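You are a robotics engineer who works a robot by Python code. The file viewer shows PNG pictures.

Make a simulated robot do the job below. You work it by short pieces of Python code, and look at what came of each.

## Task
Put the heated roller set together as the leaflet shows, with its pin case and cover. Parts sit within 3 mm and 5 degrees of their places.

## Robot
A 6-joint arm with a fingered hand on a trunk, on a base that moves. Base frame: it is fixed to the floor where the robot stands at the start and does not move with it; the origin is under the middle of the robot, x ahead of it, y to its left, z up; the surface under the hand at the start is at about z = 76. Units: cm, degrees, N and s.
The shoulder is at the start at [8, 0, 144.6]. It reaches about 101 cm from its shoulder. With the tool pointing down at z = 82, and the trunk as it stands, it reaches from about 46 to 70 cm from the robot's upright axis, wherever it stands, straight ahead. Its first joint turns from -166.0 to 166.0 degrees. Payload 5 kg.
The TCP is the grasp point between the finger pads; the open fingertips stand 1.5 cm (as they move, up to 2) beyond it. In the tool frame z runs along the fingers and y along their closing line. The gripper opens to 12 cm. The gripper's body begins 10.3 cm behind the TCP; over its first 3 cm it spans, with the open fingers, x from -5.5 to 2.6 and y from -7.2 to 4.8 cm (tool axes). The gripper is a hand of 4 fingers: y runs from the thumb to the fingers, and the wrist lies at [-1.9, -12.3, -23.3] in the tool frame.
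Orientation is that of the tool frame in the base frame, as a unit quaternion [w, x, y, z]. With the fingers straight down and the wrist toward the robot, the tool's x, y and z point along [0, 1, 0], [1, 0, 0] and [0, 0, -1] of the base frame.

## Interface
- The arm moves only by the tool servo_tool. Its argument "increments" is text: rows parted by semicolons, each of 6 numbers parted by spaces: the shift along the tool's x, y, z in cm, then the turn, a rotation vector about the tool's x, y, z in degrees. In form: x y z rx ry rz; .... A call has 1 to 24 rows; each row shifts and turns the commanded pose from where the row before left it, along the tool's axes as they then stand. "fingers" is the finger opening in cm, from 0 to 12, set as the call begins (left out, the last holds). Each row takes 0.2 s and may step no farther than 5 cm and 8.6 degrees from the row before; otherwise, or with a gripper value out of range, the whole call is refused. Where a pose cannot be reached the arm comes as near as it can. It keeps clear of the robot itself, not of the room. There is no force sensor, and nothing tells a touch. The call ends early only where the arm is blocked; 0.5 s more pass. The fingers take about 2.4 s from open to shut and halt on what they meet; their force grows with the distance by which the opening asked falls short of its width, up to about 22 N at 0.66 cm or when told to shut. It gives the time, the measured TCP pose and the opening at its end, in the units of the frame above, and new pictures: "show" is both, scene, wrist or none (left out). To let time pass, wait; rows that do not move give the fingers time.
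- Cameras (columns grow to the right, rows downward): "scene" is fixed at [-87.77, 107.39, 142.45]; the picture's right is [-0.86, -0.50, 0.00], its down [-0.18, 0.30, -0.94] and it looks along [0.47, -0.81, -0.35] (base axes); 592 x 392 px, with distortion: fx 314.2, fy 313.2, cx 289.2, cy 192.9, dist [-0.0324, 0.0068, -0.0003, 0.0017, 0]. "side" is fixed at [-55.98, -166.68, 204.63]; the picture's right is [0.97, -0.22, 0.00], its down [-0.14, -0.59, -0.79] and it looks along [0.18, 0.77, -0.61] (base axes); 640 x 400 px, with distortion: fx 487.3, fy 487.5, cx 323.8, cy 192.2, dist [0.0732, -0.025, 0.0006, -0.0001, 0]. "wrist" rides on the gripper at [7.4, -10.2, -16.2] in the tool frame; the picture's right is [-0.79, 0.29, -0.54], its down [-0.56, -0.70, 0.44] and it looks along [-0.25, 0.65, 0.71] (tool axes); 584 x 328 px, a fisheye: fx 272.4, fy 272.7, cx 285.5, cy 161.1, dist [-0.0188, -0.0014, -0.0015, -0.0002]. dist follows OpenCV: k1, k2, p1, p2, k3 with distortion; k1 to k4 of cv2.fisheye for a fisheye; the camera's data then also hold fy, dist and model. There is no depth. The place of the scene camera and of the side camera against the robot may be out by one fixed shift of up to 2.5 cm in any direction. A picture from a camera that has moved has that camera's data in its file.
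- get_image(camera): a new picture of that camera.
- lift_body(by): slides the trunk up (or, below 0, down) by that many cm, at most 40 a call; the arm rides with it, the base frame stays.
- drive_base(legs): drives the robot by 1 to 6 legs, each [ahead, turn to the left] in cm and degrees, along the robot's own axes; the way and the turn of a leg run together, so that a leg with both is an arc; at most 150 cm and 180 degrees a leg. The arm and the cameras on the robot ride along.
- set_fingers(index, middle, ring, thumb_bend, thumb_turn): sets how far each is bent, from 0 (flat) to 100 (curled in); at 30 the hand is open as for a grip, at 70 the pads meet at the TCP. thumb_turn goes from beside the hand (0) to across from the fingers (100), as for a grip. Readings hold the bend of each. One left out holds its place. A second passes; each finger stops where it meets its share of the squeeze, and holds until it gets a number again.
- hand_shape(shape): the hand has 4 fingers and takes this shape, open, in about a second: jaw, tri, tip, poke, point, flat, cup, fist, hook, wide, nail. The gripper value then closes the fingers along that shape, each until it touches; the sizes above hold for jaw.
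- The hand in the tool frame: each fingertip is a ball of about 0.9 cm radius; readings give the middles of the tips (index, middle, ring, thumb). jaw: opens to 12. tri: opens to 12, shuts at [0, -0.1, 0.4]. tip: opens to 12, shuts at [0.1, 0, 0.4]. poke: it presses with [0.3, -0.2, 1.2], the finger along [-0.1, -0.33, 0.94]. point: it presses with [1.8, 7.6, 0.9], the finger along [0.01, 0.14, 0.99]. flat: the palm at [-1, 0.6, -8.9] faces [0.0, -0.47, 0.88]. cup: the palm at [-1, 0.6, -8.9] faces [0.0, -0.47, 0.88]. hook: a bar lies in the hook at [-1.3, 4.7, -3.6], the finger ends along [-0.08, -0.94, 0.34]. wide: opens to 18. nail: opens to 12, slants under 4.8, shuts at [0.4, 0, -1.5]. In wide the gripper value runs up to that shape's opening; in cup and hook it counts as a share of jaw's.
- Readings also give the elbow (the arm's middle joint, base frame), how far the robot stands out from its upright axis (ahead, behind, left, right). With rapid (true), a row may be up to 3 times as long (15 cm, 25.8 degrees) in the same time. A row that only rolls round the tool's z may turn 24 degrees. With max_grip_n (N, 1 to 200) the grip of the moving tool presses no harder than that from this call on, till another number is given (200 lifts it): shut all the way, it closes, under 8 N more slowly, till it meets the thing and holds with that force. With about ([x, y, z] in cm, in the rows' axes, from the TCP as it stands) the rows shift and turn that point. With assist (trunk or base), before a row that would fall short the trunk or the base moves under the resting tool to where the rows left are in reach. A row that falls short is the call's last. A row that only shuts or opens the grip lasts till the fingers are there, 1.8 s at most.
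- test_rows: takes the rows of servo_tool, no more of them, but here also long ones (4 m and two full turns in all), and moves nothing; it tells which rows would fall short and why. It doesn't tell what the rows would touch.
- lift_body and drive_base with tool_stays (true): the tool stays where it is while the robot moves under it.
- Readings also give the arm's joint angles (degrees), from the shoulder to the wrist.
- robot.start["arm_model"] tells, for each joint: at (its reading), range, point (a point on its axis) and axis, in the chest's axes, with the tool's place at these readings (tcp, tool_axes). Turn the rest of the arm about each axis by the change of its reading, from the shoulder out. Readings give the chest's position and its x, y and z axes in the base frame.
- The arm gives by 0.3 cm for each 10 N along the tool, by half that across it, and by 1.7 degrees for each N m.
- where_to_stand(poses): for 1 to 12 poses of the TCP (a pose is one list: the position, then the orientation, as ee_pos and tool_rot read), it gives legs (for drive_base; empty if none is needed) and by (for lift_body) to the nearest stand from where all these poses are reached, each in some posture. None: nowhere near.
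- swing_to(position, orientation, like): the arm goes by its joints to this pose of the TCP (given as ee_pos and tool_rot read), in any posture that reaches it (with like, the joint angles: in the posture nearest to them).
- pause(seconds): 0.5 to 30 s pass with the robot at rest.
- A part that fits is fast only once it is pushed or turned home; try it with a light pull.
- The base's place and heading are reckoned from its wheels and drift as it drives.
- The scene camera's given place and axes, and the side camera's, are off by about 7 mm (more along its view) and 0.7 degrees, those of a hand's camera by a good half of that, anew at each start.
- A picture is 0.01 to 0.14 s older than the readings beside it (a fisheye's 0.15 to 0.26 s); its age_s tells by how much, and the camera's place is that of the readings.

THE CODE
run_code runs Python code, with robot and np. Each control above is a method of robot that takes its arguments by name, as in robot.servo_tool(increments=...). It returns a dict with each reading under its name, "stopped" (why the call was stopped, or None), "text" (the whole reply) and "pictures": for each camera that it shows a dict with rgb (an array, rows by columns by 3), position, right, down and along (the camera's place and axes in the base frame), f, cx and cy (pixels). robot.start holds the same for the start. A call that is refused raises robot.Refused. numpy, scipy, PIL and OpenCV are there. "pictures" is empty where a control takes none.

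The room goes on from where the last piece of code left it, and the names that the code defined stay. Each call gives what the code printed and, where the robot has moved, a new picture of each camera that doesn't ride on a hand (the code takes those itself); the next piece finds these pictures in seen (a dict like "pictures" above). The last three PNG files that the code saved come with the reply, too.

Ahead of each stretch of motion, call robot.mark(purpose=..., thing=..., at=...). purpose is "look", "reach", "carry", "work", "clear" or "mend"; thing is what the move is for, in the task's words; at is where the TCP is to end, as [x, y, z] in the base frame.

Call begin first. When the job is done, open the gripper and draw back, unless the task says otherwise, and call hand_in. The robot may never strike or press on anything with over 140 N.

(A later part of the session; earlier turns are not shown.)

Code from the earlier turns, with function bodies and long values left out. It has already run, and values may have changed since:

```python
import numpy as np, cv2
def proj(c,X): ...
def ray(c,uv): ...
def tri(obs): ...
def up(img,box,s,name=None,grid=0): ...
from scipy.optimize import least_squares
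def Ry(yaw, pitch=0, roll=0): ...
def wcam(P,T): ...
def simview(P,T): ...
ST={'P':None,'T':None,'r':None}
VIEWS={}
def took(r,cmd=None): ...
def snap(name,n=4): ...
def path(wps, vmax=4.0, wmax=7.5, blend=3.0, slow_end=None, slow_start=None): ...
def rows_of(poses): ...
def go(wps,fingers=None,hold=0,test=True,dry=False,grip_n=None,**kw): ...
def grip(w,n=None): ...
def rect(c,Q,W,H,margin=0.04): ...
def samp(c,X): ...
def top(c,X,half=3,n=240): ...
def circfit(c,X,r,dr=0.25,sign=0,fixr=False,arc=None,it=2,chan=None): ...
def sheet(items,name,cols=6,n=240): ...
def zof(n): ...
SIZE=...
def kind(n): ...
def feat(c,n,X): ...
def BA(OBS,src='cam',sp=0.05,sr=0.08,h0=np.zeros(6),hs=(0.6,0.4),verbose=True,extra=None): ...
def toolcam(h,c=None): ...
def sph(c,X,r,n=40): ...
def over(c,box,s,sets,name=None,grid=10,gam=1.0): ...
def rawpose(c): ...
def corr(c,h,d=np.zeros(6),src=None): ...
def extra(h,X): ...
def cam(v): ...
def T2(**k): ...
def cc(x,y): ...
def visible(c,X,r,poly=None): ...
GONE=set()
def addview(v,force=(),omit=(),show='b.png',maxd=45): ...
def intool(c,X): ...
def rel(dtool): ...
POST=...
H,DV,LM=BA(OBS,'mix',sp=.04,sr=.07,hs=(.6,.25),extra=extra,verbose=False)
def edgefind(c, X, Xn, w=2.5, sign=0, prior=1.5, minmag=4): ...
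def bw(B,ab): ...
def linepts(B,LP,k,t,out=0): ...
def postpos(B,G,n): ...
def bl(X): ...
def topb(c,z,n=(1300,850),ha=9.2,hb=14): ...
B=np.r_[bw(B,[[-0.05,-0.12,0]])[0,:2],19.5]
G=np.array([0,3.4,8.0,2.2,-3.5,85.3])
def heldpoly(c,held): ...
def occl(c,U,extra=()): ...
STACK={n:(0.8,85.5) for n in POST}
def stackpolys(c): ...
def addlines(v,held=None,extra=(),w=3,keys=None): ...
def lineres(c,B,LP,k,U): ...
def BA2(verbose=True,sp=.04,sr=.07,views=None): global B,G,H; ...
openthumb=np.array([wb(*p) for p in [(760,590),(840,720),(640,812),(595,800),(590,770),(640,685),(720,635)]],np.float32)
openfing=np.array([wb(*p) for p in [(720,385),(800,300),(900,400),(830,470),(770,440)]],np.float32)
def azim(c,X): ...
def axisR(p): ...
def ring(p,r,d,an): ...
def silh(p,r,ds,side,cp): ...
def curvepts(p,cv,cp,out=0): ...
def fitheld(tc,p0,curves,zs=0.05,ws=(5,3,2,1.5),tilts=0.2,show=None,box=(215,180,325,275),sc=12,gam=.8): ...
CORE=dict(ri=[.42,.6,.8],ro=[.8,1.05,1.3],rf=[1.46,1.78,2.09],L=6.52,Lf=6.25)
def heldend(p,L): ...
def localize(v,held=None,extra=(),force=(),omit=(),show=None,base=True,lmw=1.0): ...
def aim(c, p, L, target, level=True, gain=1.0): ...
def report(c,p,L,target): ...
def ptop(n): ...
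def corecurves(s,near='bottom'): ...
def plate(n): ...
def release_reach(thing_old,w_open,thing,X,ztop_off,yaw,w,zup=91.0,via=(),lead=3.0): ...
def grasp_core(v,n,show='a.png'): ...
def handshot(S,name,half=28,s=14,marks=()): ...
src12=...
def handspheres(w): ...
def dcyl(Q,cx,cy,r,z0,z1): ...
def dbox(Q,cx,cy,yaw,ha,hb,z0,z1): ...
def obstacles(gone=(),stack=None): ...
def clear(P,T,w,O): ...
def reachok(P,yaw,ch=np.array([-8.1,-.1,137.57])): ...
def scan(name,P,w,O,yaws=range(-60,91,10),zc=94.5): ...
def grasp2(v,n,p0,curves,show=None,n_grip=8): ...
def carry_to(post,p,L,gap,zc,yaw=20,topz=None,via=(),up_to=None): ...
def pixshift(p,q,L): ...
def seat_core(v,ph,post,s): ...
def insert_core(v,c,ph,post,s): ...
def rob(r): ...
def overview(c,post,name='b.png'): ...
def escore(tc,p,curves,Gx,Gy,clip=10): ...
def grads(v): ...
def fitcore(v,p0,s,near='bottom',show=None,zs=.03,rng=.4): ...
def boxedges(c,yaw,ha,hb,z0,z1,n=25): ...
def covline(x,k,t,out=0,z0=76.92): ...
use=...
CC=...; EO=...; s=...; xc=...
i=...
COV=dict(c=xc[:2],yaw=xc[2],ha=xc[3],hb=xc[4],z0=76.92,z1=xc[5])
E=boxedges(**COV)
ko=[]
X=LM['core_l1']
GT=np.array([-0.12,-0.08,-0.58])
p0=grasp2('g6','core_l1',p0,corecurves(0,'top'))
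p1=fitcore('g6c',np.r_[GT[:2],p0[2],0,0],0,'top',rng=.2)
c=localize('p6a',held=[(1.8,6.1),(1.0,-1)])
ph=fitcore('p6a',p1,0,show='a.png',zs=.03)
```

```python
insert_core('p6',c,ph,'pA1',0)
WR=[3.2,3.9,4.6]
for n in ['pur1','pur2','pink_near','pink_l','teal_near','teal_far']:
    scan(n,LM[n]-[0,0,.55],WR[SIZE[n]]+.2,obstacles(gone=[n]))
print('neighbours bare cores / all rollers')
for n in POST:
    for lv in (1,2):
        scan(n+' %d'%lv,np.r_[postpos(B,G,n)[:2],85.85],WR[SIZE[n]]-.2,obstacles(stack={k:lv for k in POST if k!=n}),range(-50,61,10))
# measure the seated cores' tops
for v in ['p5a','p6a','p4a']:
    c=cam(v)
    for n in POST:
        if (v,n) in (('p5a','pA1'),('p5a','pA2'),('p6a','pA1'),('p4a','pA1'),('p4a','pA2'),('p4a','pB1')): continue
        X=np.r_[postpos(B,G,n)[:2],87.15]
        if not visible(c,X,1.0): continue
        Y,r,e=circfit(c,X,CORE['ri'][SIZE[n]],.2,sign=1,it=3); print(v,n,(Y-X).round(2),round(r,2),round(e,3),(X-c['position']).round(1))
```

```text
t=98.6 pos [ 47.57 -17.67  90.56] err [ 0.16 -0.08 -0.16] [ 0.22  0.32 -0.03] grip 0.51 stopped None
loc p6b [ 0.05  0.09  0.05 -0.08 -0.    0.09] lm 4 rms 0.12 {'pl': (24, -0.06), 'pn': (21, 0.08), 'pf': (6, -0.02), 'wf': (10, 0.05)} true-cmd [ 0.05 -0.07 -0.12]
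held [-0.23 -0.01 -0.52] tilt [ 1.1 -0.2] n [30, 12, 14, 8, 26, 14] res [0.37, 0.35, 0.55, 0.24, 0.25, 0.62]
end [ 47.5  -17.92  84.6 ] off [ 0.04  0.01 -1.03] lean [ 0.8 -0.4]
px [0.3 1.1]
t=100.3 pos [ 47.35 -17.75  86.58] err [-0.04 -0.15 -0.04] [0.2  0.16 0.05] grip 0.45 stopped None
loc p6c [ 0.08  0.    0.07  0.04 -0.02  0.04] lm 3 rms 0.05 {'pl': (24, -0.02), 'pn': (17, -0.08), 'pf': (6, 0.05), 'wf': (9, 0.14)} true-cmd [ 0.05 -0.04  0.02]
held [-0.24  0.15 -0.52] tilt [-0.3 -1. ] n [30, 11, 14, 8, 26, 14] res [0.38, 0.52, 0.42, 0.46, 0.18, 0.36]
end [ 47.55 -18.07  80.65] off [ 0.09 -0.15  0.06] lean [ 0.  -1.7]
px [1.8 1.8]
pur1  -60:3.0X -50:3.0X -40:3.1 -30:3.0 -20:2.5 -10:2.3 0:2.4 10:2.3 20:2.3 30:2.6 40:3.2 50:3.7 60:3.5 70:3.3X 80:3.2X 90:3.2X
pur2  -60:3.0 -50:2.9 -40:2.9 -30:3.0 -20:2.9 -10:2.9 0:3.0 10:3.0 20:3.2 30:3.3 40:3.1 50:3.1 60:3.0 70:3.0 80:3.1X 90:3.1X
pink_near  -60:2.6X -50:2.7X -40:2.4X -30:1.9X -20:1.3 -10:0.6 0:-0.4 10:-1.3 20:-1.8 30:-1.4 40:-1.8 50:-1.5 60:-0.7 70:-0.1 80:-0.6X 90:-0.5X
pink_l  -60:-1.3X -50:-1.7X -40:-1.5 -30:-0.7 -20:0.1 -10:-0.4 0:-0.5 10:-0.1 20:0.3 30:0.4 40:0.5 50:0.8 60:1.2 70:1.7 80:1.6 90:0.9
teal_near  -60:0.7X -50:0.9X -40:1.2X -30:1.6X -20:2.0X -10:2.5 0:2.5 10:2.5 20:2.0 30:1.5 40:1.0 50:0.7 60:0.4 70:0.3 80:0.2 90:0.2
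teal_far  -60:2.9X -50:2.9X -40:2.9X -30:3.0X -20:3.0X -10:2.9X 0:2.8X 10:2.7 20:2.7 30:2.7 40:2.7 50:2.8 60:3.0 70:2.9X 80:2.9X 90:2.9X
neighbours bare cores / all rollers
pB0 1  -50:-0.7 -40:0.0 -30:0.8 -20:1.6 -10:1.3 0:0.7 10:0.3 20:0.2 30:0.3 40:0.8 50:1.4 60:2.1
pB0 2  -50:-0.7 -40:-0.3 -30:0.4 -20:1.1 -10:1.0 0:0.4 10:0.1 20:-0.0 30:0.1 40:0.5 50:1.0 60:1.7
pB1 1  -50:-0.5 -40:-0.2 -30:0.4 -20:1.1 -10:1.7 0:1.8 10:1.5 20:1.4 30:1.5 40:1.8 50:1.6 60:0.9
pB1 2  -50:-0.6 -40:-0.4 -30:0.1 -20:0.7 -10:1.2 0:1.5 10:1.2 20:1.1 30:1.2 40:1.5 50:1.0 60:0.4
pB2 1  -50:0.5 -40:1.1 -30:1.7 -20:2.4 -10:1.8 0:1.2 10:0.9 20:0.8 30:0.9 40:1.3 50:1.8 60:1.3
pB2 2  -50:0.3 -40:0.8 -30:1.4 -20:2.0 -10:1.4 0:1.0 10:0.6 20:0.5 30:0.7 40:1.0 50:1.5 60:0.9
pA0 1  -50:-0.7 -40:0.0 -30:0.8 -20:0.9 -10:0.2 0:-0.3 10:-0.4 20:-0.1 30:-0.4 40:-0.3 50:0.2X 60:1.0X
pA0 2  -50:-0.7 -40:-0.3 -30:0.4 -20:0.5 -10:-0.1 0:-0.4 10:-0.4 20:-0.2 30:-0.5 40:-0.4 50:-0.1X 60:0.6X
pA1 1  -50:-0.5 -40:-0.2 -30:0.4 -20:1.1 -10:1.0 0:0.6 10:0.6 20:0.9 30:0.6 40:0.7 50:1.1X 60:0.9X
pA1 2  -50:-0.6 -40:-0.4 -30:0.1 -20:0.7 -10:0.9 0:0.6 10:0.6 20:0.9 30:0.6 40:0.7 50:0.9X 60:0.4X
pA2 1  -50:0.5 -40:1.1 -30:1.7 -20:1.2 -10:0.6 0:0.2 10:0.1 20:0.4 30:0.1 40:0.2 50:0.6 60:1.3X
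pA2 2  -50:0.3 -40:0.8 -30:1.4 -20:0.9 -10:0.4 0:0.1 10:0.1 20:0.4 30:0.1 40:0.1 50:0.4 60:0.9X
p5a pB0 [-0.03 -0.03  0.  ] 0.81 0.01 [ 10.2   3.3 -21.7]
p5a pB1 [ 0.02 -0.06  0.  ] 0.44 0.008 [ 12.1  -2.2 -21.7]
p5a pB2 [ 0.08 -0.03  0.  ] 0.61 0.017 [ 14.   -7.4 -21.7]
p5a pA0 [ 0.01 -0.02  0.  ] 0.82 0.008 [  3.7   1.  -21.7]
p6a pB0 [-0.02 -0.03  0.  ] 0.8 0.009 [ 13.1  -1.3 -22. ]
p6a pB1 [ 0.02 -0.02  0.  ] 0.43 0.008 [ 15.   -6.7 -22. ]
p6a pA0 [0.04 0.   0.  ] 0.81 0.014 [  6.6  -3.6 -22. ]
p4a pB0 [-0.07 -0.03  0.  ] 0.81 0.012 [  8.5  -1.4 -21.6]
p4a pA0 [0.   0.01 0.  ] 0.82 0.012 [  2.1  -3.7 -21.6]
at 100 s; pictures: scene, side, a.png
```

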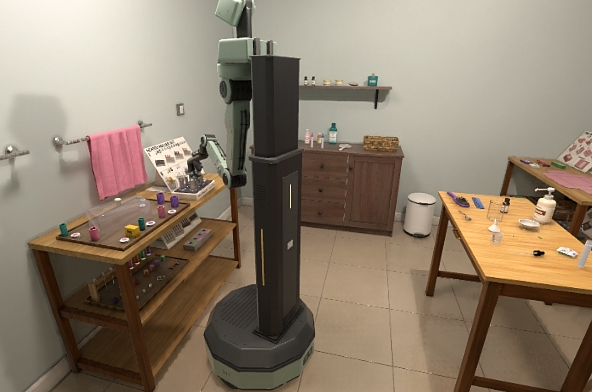

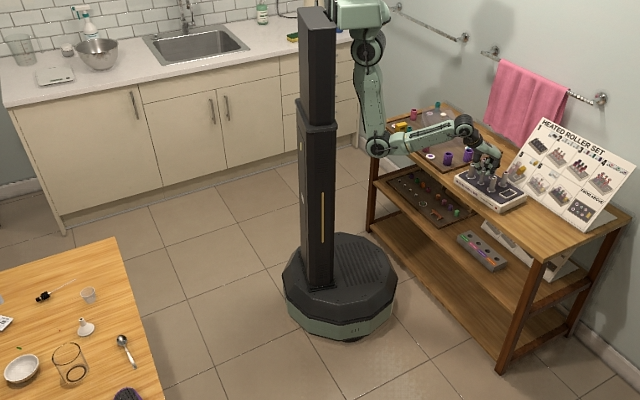

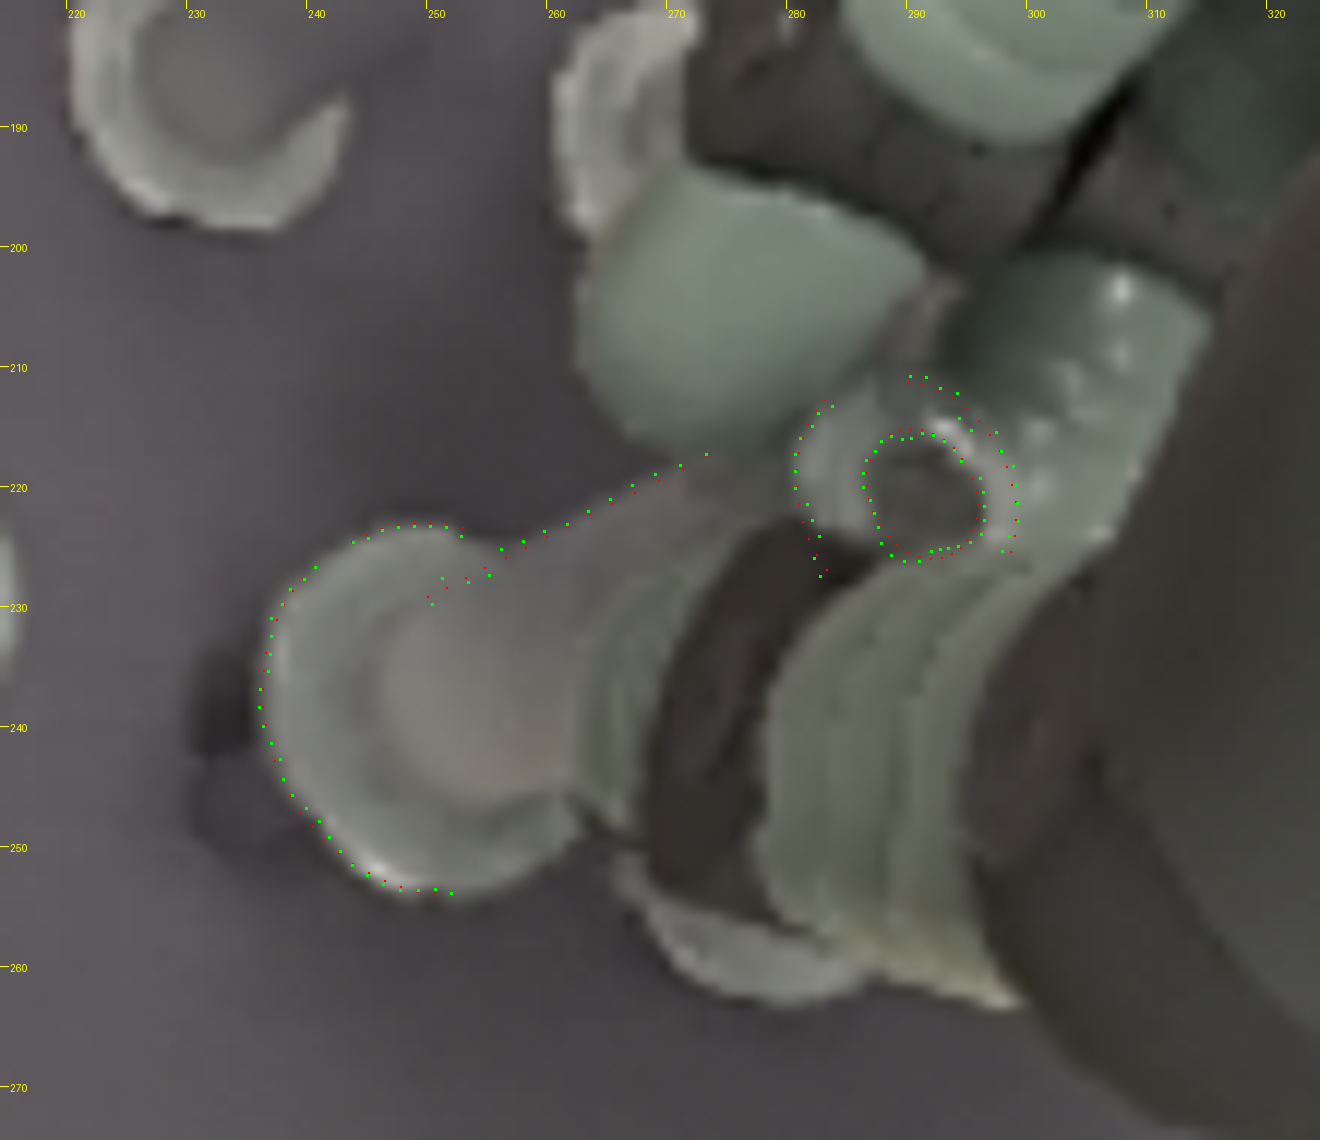

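```python
RI=[.89,1.13,1.38]; RO=[1.22,1.55,1.88]; RL=5.5; CTOP=87.15
def rollcurves(s):
    a=-54
    return [dict(t='ring',r=RI[s],d=0,an=(a-10,a+290),sign=1,n=40),
            dict(t='ring',r=RO[s],d=RL,an=(a-35,a+82),n=26),
            dict(t='sil',r=RO[s],d=(1.9,5.3),side=1,n=16)]
def fitroll(v,p0,s,show=None,zs=.02,tilts=.2,ws=(5,3,2,1.5),box=(215,180,325,275)):
    return fitheld(toolcam(H,VIEWS[v]),p0,rollcurves(s),ws=ws,zs=zs,tilts=tilts,show=show,box=box)
def upright(c): 
    a=c['Tt'].T@[0,0,-1.]; return a[:2]/a[2]
release_reach('thin core',3.0,'purple roller',LM['pur1'],3.0,-15,5.0,zup=91)
snap('r1a',6); c=localize('r1a',force=['pur1'],show='b.png'); up(c['rgb'],(0,0,584,328),2.5,'a.png')
e=intool(c,LM['pur1']); print(e,np.degrees(upright(c)))
p0=fitroll('r1a',np.r_[e,upright(c)],2,show='c.png',ws=(2.5,1.5),box=(200,190,310,285))
```

```text
t=101.8 pos [ 47.56 -17.59  86.48] err [ 0.17  0.01 -0.14] [0.21 0.33 0.13] grip 3.0 stopped None
  tips [[1.12, 2.41, 0.54], [-1.11, 2.42, 0.5], [-3.2, -0.75, -6.61], [0.04, -2.48, 0.31]] [60.0, 60.0, 95.0, 60.0, 100.0]
t=104.5 pos [42.63  4.09 85.58] err [-0.02  0.12 -0.05] [-0.14  0.18  0.21] grip 4.87 stopped None
loc r1a [-0.03  0.13 -0.03  0.02 -0.    0.06] lm 6 rms 0.13 {'pn': (24, 0.1)} true-cmd [-0.07  0.08  0.02]
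[-0.1206005   0.16876197  3.21727163] [0.16353174 0.30637881]
held [-0.13  0.16  3.22] tilt [0.2 1.5] n [40, 26, 16] res [0.35, 0.21, 0.31]
at 105 s; pictures: scene, side, b.png, a.png, c.png
```

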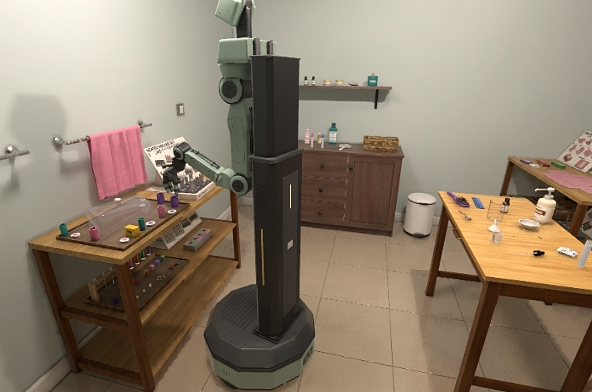

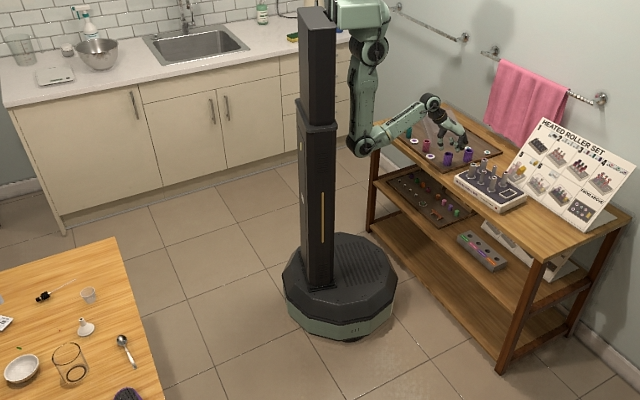

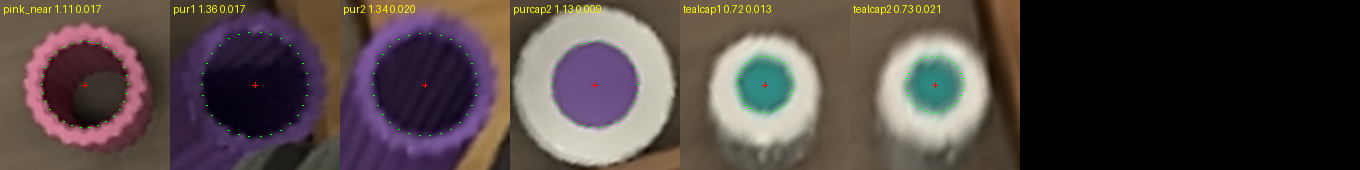

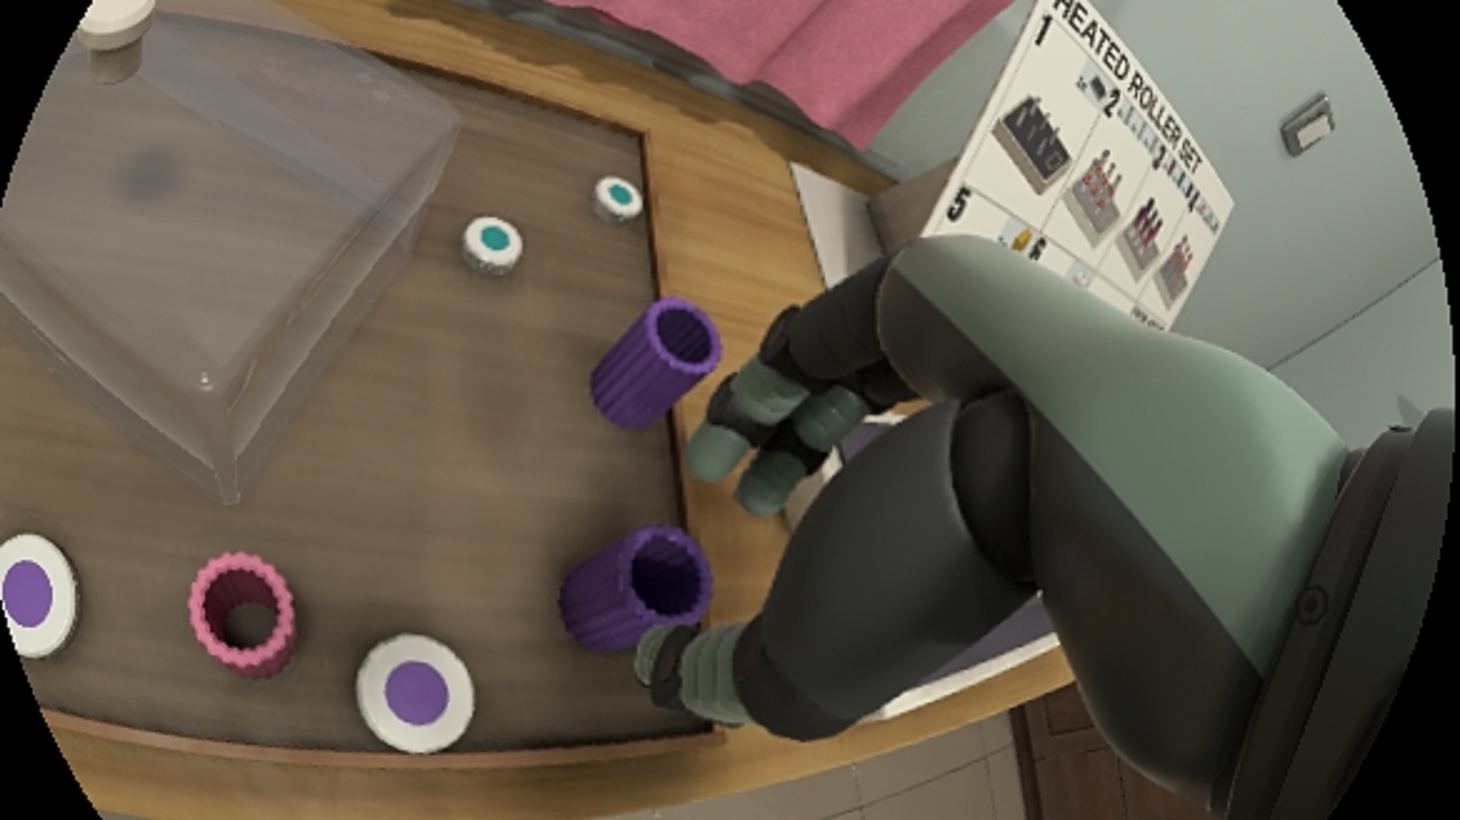

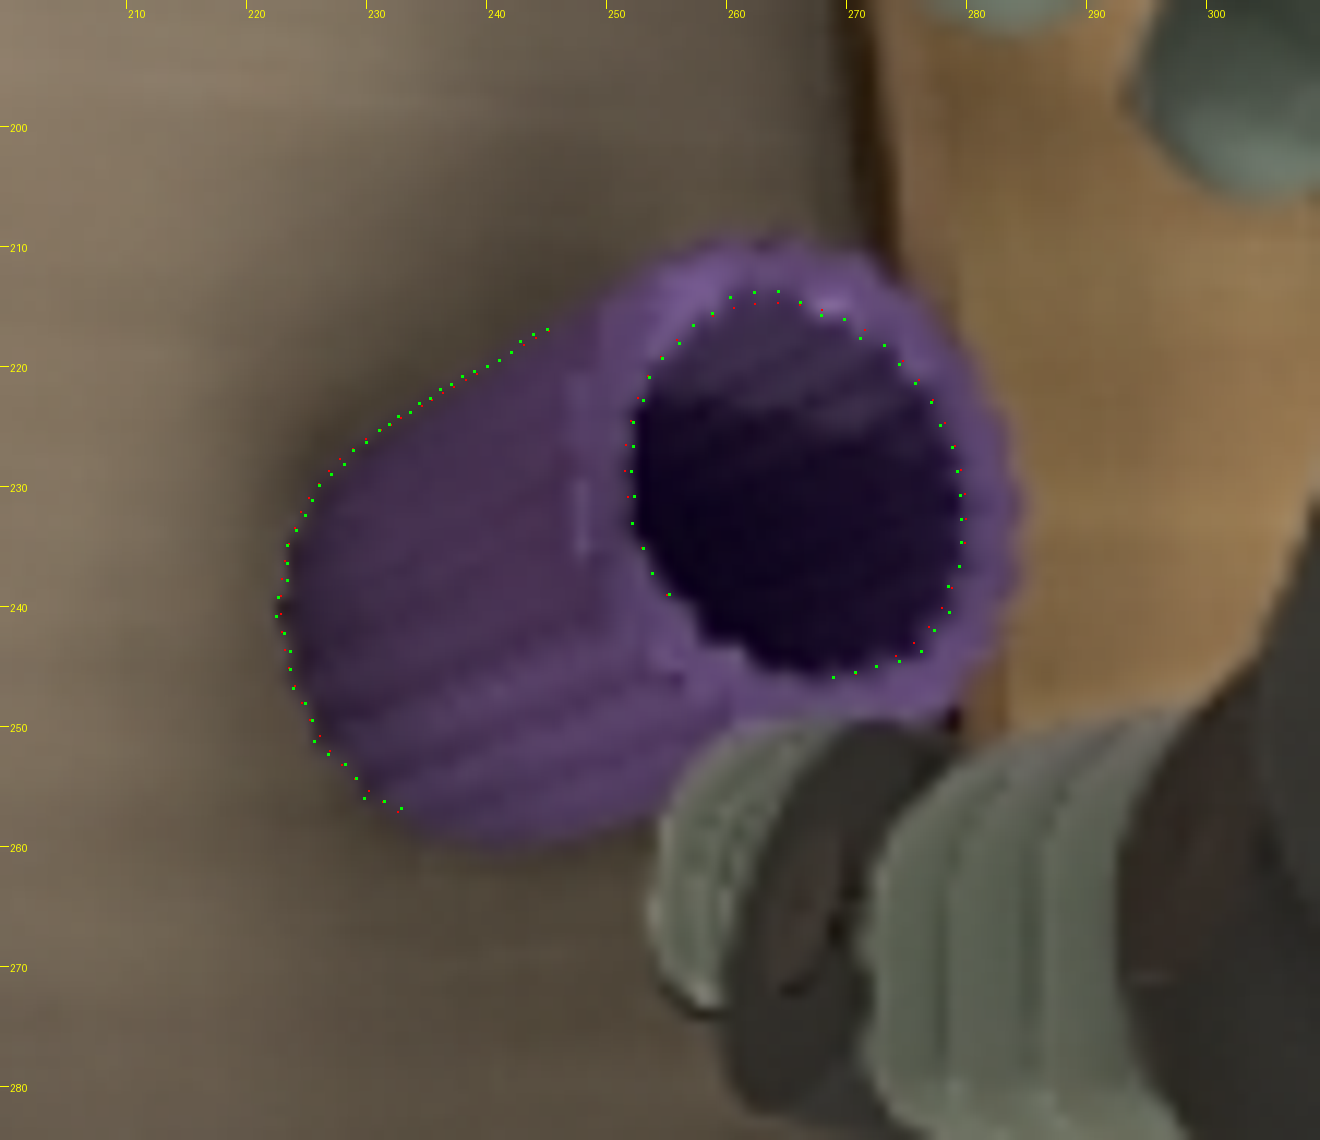

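```python
def rollcurves(s):
    a=-54
    return [dict(t='ring',r=RI[s],d=0,an=(a+5,a+275),sign=1,n=40),
            dict(t='ring',r=RO[s],d=5.33,an=(a-30,a+82),n=26),
            dict(t='sil',r=RO[s],d=(2.1,5.1),side=1,n=16)]
TB={}
def grasp_roll(v,n,e):
    s=SIZE[n]
    go([(rel(e-GT),ST['T'])],vmax=1.6,hold=2)
    snap(v+'b',6); c=localize(v+'b',base=False,omit=[n]); z=intool(c,LM[n])[2]
    p0=fitroll(v+'b',np.r_[GT[:2],z,upright(c)],s,ws=(4,2.5,1.5)); TB[n]=p0[3:5]-upright(c); print('tilt bias',np.degrees(TB[n]).round(1))
    assert np.hypot(*(p0[:2]-GT[:2]))<.28
    grip(0,8); snap(v+'c',6); GONE.add(n)
    return fitroll(v+'c',p0,s,ws=(4,2.5,1.5))
def unb(p,n): q=np.array(p); q[3:5]-=TB[n]; return q
def ctop(n): return np.r_[postpos(B,G,n)[:2],CTOP]
def rheld(s): return [(RO[s]+.25,5.1),(RO[s]+.25,-.8)]
GT=np.array([-0.12,-0.1,-0.6])
p1=grasp_roll('r1','pur1',p0[:3])
robot.mark(purpose='carry',thing='purple roller onto the front thick core',at=[45.5,-12.5,85.8])
carry_to('pA0',unb(p1,'pur1'),RL,1.0,94.5,yaw=-24,topz=CTOP)
snap('q1a',6); c=localize('q1a',held=rheld(2))
ph=fitroll('q1a',p1,2,show='a.png'); report(c,unb(ph,'pur1'),RL,ctop('pA0')); up(c['rgb'],(0,0,584,328),2.5,'b.png')
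```

```text
t=105.6 pos [42.8   3.86 81.75] err [-0.1  -0.04 -0.05] [-0.14  0.18  0.21] grip 4.88 stopped None
loc r1b [0.06 0.07 0.   0.1  0.05 0.03] lm 5 rms 0.14 {} true-cmd [-0.07  0.03 -0.11]
held [-0.07 -0.18 -0.73] tilt [0.6 0.9] n [40, 26, 16] res [0.35, 0.22, 0.39]
tilt bias [0.5 0.6]
t=106.9 pos [42.8   3.86 81.77] err [-0.1  -0.04 -0.03] [-0.14  0.18  0.21] grip 3.12 stopped None
  tips [[1.08, 2.41, 0.46], [-1.19, 2.37, 0.52], [-3.33, -0.79, -6.78], [0.02, -2.58, 0.36]] [60.0, 60.0, 96.0, 59.0, 100.0]
held [-0.04 -0.19 -0.72] tilt [0.4 0.8] n [40, 26, 16] res [0.3, 0.27, 0.35]
t=109.9 pos [ 45.63 -12.58  92.94] err [-0.04 -0.16 -0.19] [-0.06  0.1   0.08] grip 3.03 stopped None
loc q1a [ 0.07  0.06 -0.04  0.02  0.03  0.03] lm 3 rms 0.05 {'pl': (24, -0.04), 'pn': (10, 0.03), 'pf': (9, -0.16), 'wf': (17, 0.05)} true-cmd [-0.03 -0.07 -0.12]
held [ 0.01 -0.   -0.72] tilt [-0.1 -0.5] n [40, 26, 16] res [0.28, 0.47, 0.13]
end [ 45.51 -12.48  88.23] off [-0.01 -0.    1.08] lean [-1.3 -0. ]
at 110 s; pictures: scene, side, a.png, b.png
```

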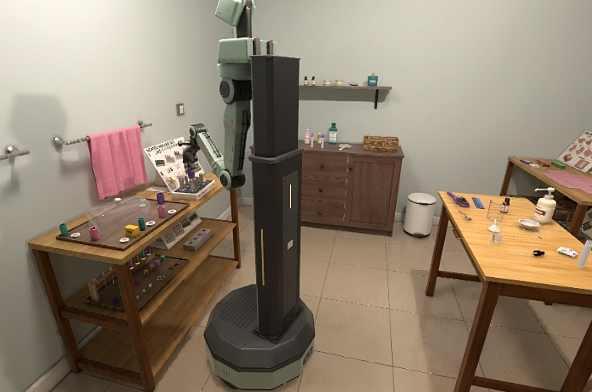

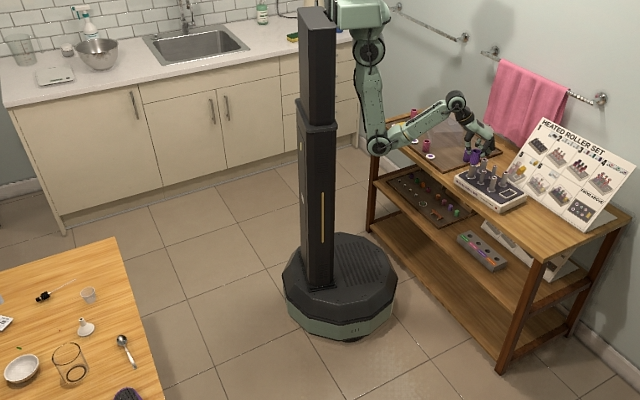

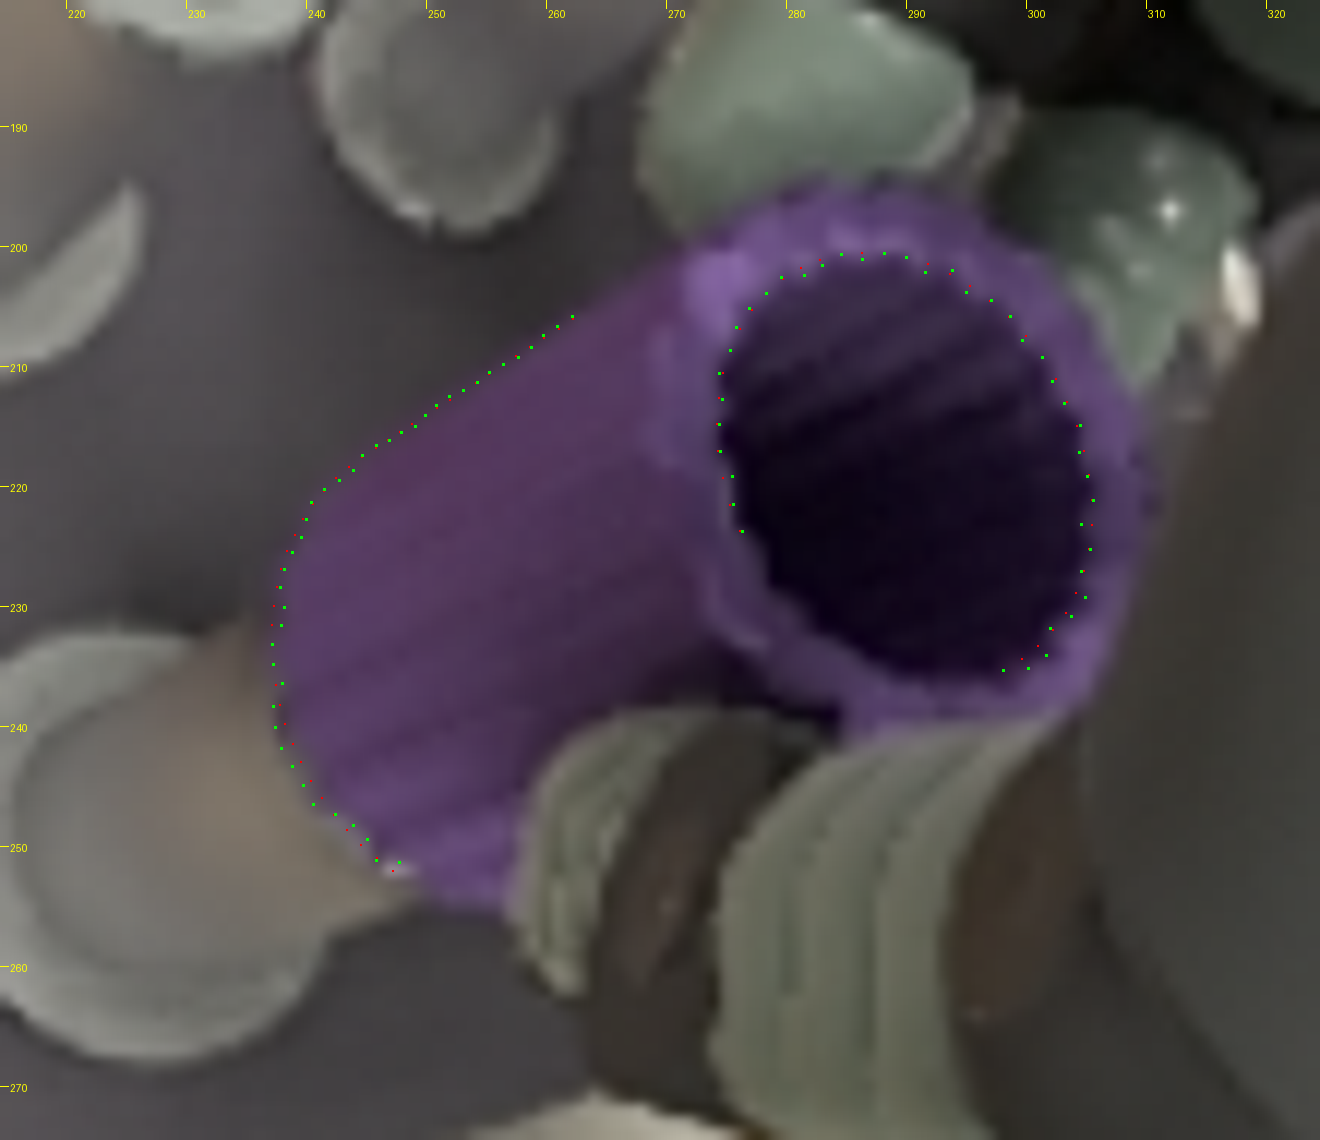

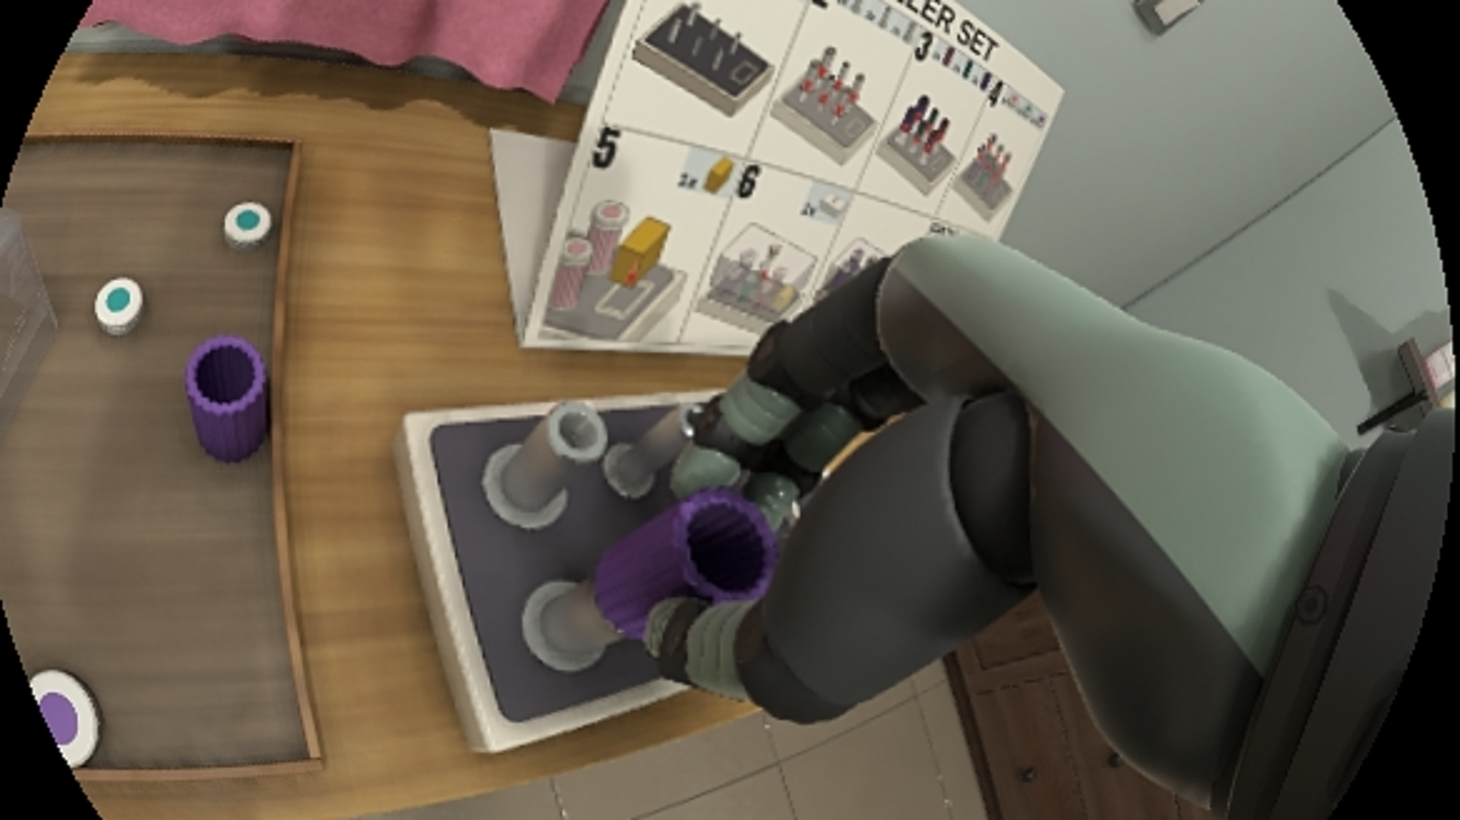

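```python
def insert_roll(v,c,ph,n,post):
    s=SIZE[n]; u=unb(ph,n)
    go([aim(c,u,RL,ctop(post)+[0,0,.35]),aim(c,u,RL,ctop(post)+[0,0,-1.1])],vmax=.55,blend=.1,hold=2)
    snap(v+'b',6); localize(v+'b',held=rheld(s))
    seat_roll(v,ph,n,post)
def seat_roll(v,ph,n,post):
    s=SIZE[n]; c=cam(v+'b'); p2=fitroll(v+'b',ph,s,zs=.01,show='a.png'); o=report(c,unb(p2,n),RL,ctop(post)); d=pixshift(ph,p2,RL); print('px',d.round(1))
    assert np.hypot(o[0],o[1])<.22 and o[2]<-.7 and d[0]<1.8 and d[1]<3,'check'
    tg=plate(post)+[0,0,.3]
    go([aim(c,unb(p2,n),RL,tg+[o[0]/2,o[1]/2,-.1],level=False)],vmax=1.3,slow_end=(.3,.4),hold=1)
    STACK[post]=(CORE['rf'][s],87.3)
    snap(v+'c',6); c=localize(v+'c',held=rheld(s)); p3=fitroll(v+'c',p2,s,zs=.01,show='a.png'); o=report(c,unb(p3,n),RL,tg); d=pixshift(p2,p3,RL); print('px',d.round(1))
    assert abs(o[2])<.35 and d[0]<3
insert_roll('q1',c,ph,'pur1','pA0')
```

```text
t=111.6 pos [ 45.61 -12.48  90.85] err [ 0.04 -0.06 -0.1 ] [0.01 0.24 0.01] grip 3.04 stopped None
loc q1b [ 0.05  0.1   0.03 -0.1  -0.02  0.07] lm 3 rms 0.06 {'pl': (24, -0.02), 'pn': (8, 0.09), 'pf': (8, -0.13), 'wf': (14, 0.05)} true-cmd [ 0.01 -0.07 -0.02]
held [ 0.   -0.01 -0.72] tilt [-0.1 -0.3] n [40, 26, 16] res [0.31, 0.28, 0.12]
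end [ 45.56 -12.49  86.15] off [ 0.03 -0.01 -1.  ] lean [-0.1 -0.1]
px [0.2 0.2]
t=113.0 pos [ 45.8  -12.41  85.64] err [0.24 0.   0.05] [-0.02  0.09  0.01] grip 3.08 stopped None
loc q1c [ 0.03  0.12  0.04 -0.13 -0.11  0.08] lm 3 rms 0.05 {'pl': (24, 0.01), 'pf': (7, -0.01), 'wf': (11, 0.05)} true-cmd [ 0.06 -0.05  0.12]
held [ 0.05  0.06 -0.72] tilt [-0.8 -1.8] n [26, 26, 16] res [0.27, 0.32, 0.22]
end [ 45.53 -12.45  80.93] off [0.   0.02 0.05] lean [-1.6 -0.2]
px [1.1 0.8]
at 113 s; pictures: scene, side, a.png
```

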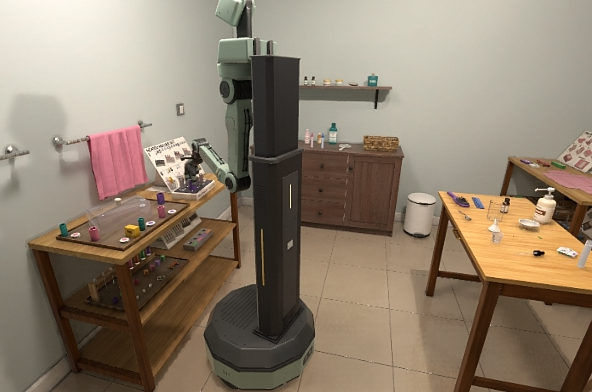

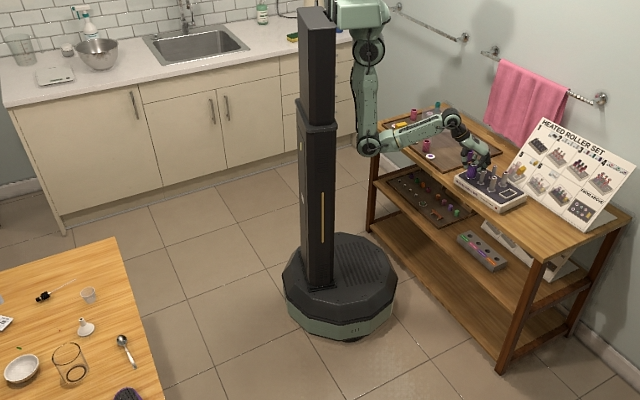

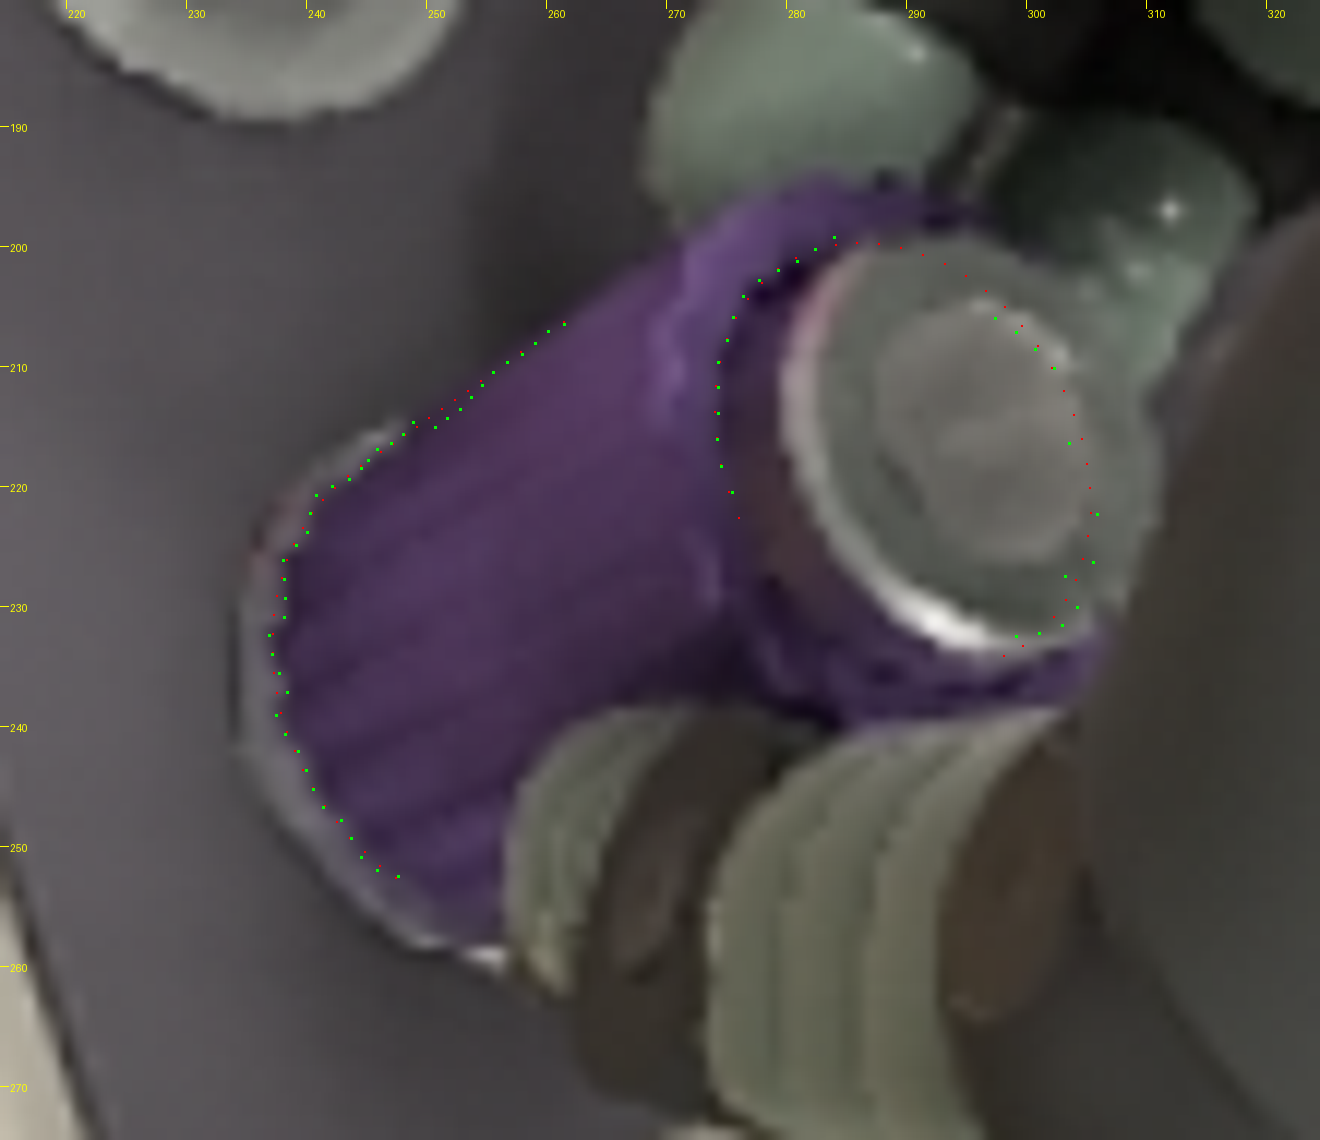

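```python
def fetch_roll(v,n,old,w_old,yaw,w,zup=90.5,via=(),lead=3,name=None):
    release_reach(old,w_old,name,LM[n],3.0,yaw,w,zup=zup,via=via,lead=lead)
    snap(v+'a',6); c=localize(v+'a',force=[n],base=False)
    e=intool(c,LM[n]); p0=fitroll(v+'a',np.r_[e,upright(c)],SIZE[n],ws=(3,2,1.5),tilts=.02,box=(200,190,310,285)); print('map',e.round(2))
    assert np.linalg.norm(p0[:3]-e)<.3
    return p0
def bring_roll(v,n,p1,post,yaw,name,zc=94.3,via=(),up_to=None):
    robot.mark(purpose='carry',thing=name,at=[float(x) for x in np.r_[postpos(B,G,post)[:2],85.8]])
    carry_to(post,unb(p1,n),RL,1.0,zc,yaw=yaw,topz=CTOP,via=via,up_to=up_to)
    snap(v+'a',6); c=localize(v+'a',held=rheld(SIZE[n]))
    ph=fitroll(v+'a',p1,SIZE[n],show='a.png'); report(c,unb(ph,n),RL,ctop(post)); up(c['rgb'],(0,0,584,328),2.5,'b.png')
    return c,ph
BIAS=np.array([0.0,-0.04,-0.14])
p0=fetch_roll('r2','pur2','purple roller',4.5,-16,5.0,name='purple roller')
p1=grasp_roll('r2','pur2',p0[:3])
c,ph=bring_roll('q2','pur2',p1,'pB0',-16,'purple roller onto the rear thick core')
```

```text
t=114.7 pos [ 45.76 -12.54  85.53] err [ 0.2  -0.13 -0.06] [0.08 0.15 0.08] grip 4.49 stopped None
  tips [[1.24, 3.25, 0.43], [-1.09, 3.21, 0.54], [-3.27, -0.93, -6.63], [0.06, -3.32, 0.29]] [55.0, 55.0, 95.0, 55.0, 100.0]
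t=117.2 pos [52.98  4.55 85.51] err [ 0.01 -0.01 -0.06] [ 0.09  0.07 -0.26] grip 4.82 stopped None
loc r2a [ 0.03  0.15  0.05 -0.03  0.04  0.  ] lm 3 rms 0.08 {} true-cmd [ 0.01  0.03 -0.11]
held [-0.08  0.01  3.03] tilt [0.4 0.5] n [40, 26, 16] res [0.31, 0.26, 0.33]
map [-0.08  0.02  3.03]
t=118.3 pos [52.98  4.64 81.78] err [-0.11  0.07 -0.15] [ 0.18  0.14 -0.26] grip 4.82 stopped None
loc r2b [-0.03  0.   -0.01  0.03 -0.06 -0.01] lm 2 rms 0.03 {} true-cmd [-0.07  0.01 -0.1 ]
held [-0.06 -0.04 -0.58] tilt [0.2 0.1] n [40, 26, 16] res [0.35, 0.33, 0.28]
tilt bias [ 0.3 -0. ]
t=120.0 pos [52.97  4.64 81.78] err [-0.12  0.07 -0.15] [ 0.09  0.07 -0.26] grip 3.02 stopped None
  tips [[1.17, 2.22, 0.54], [-1.28, 2.29, 0.52], [-3.31, -0.85, -7.16], [-0.06, -2.57, 0.33]] [61.0, 60.0, 99.0, 59.0, 100.0]
held [-0.12 -0.01 -0.58] tilt [ 1.3 -0. ] n [40, 26, 16] res [0.35, 0.26, 0.11]
t=122.8 pos [ 52.08 -10.07  92.96] err [ 0.09  0.07 -0.25] [ 0.09  0.07 -0.26] grip 2.99 stopped None
loc q2a [ 0.03  0.09  0.03 -0.05 -0.01  0.01] lm 2 rms 0.07 {'pl': (21, -0.03), 'pn': (21, -0.04), 'pf': (9, -0.11), 'wf': (15, 0.07)} true-cmd [ 0.03  0.04 -0.24]
held [-0.14 -0.06 -0.58] tilt [1.3 0.1] n [40, 26, 16] res [0.36, 0.28, 0.18]
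end [ 51.95 -10.12  88.05] off [-0.02  0.07  0.9 ] lean [0.2 1. ]
at 123 s; pictures: scene, side, a.png, b.png
```

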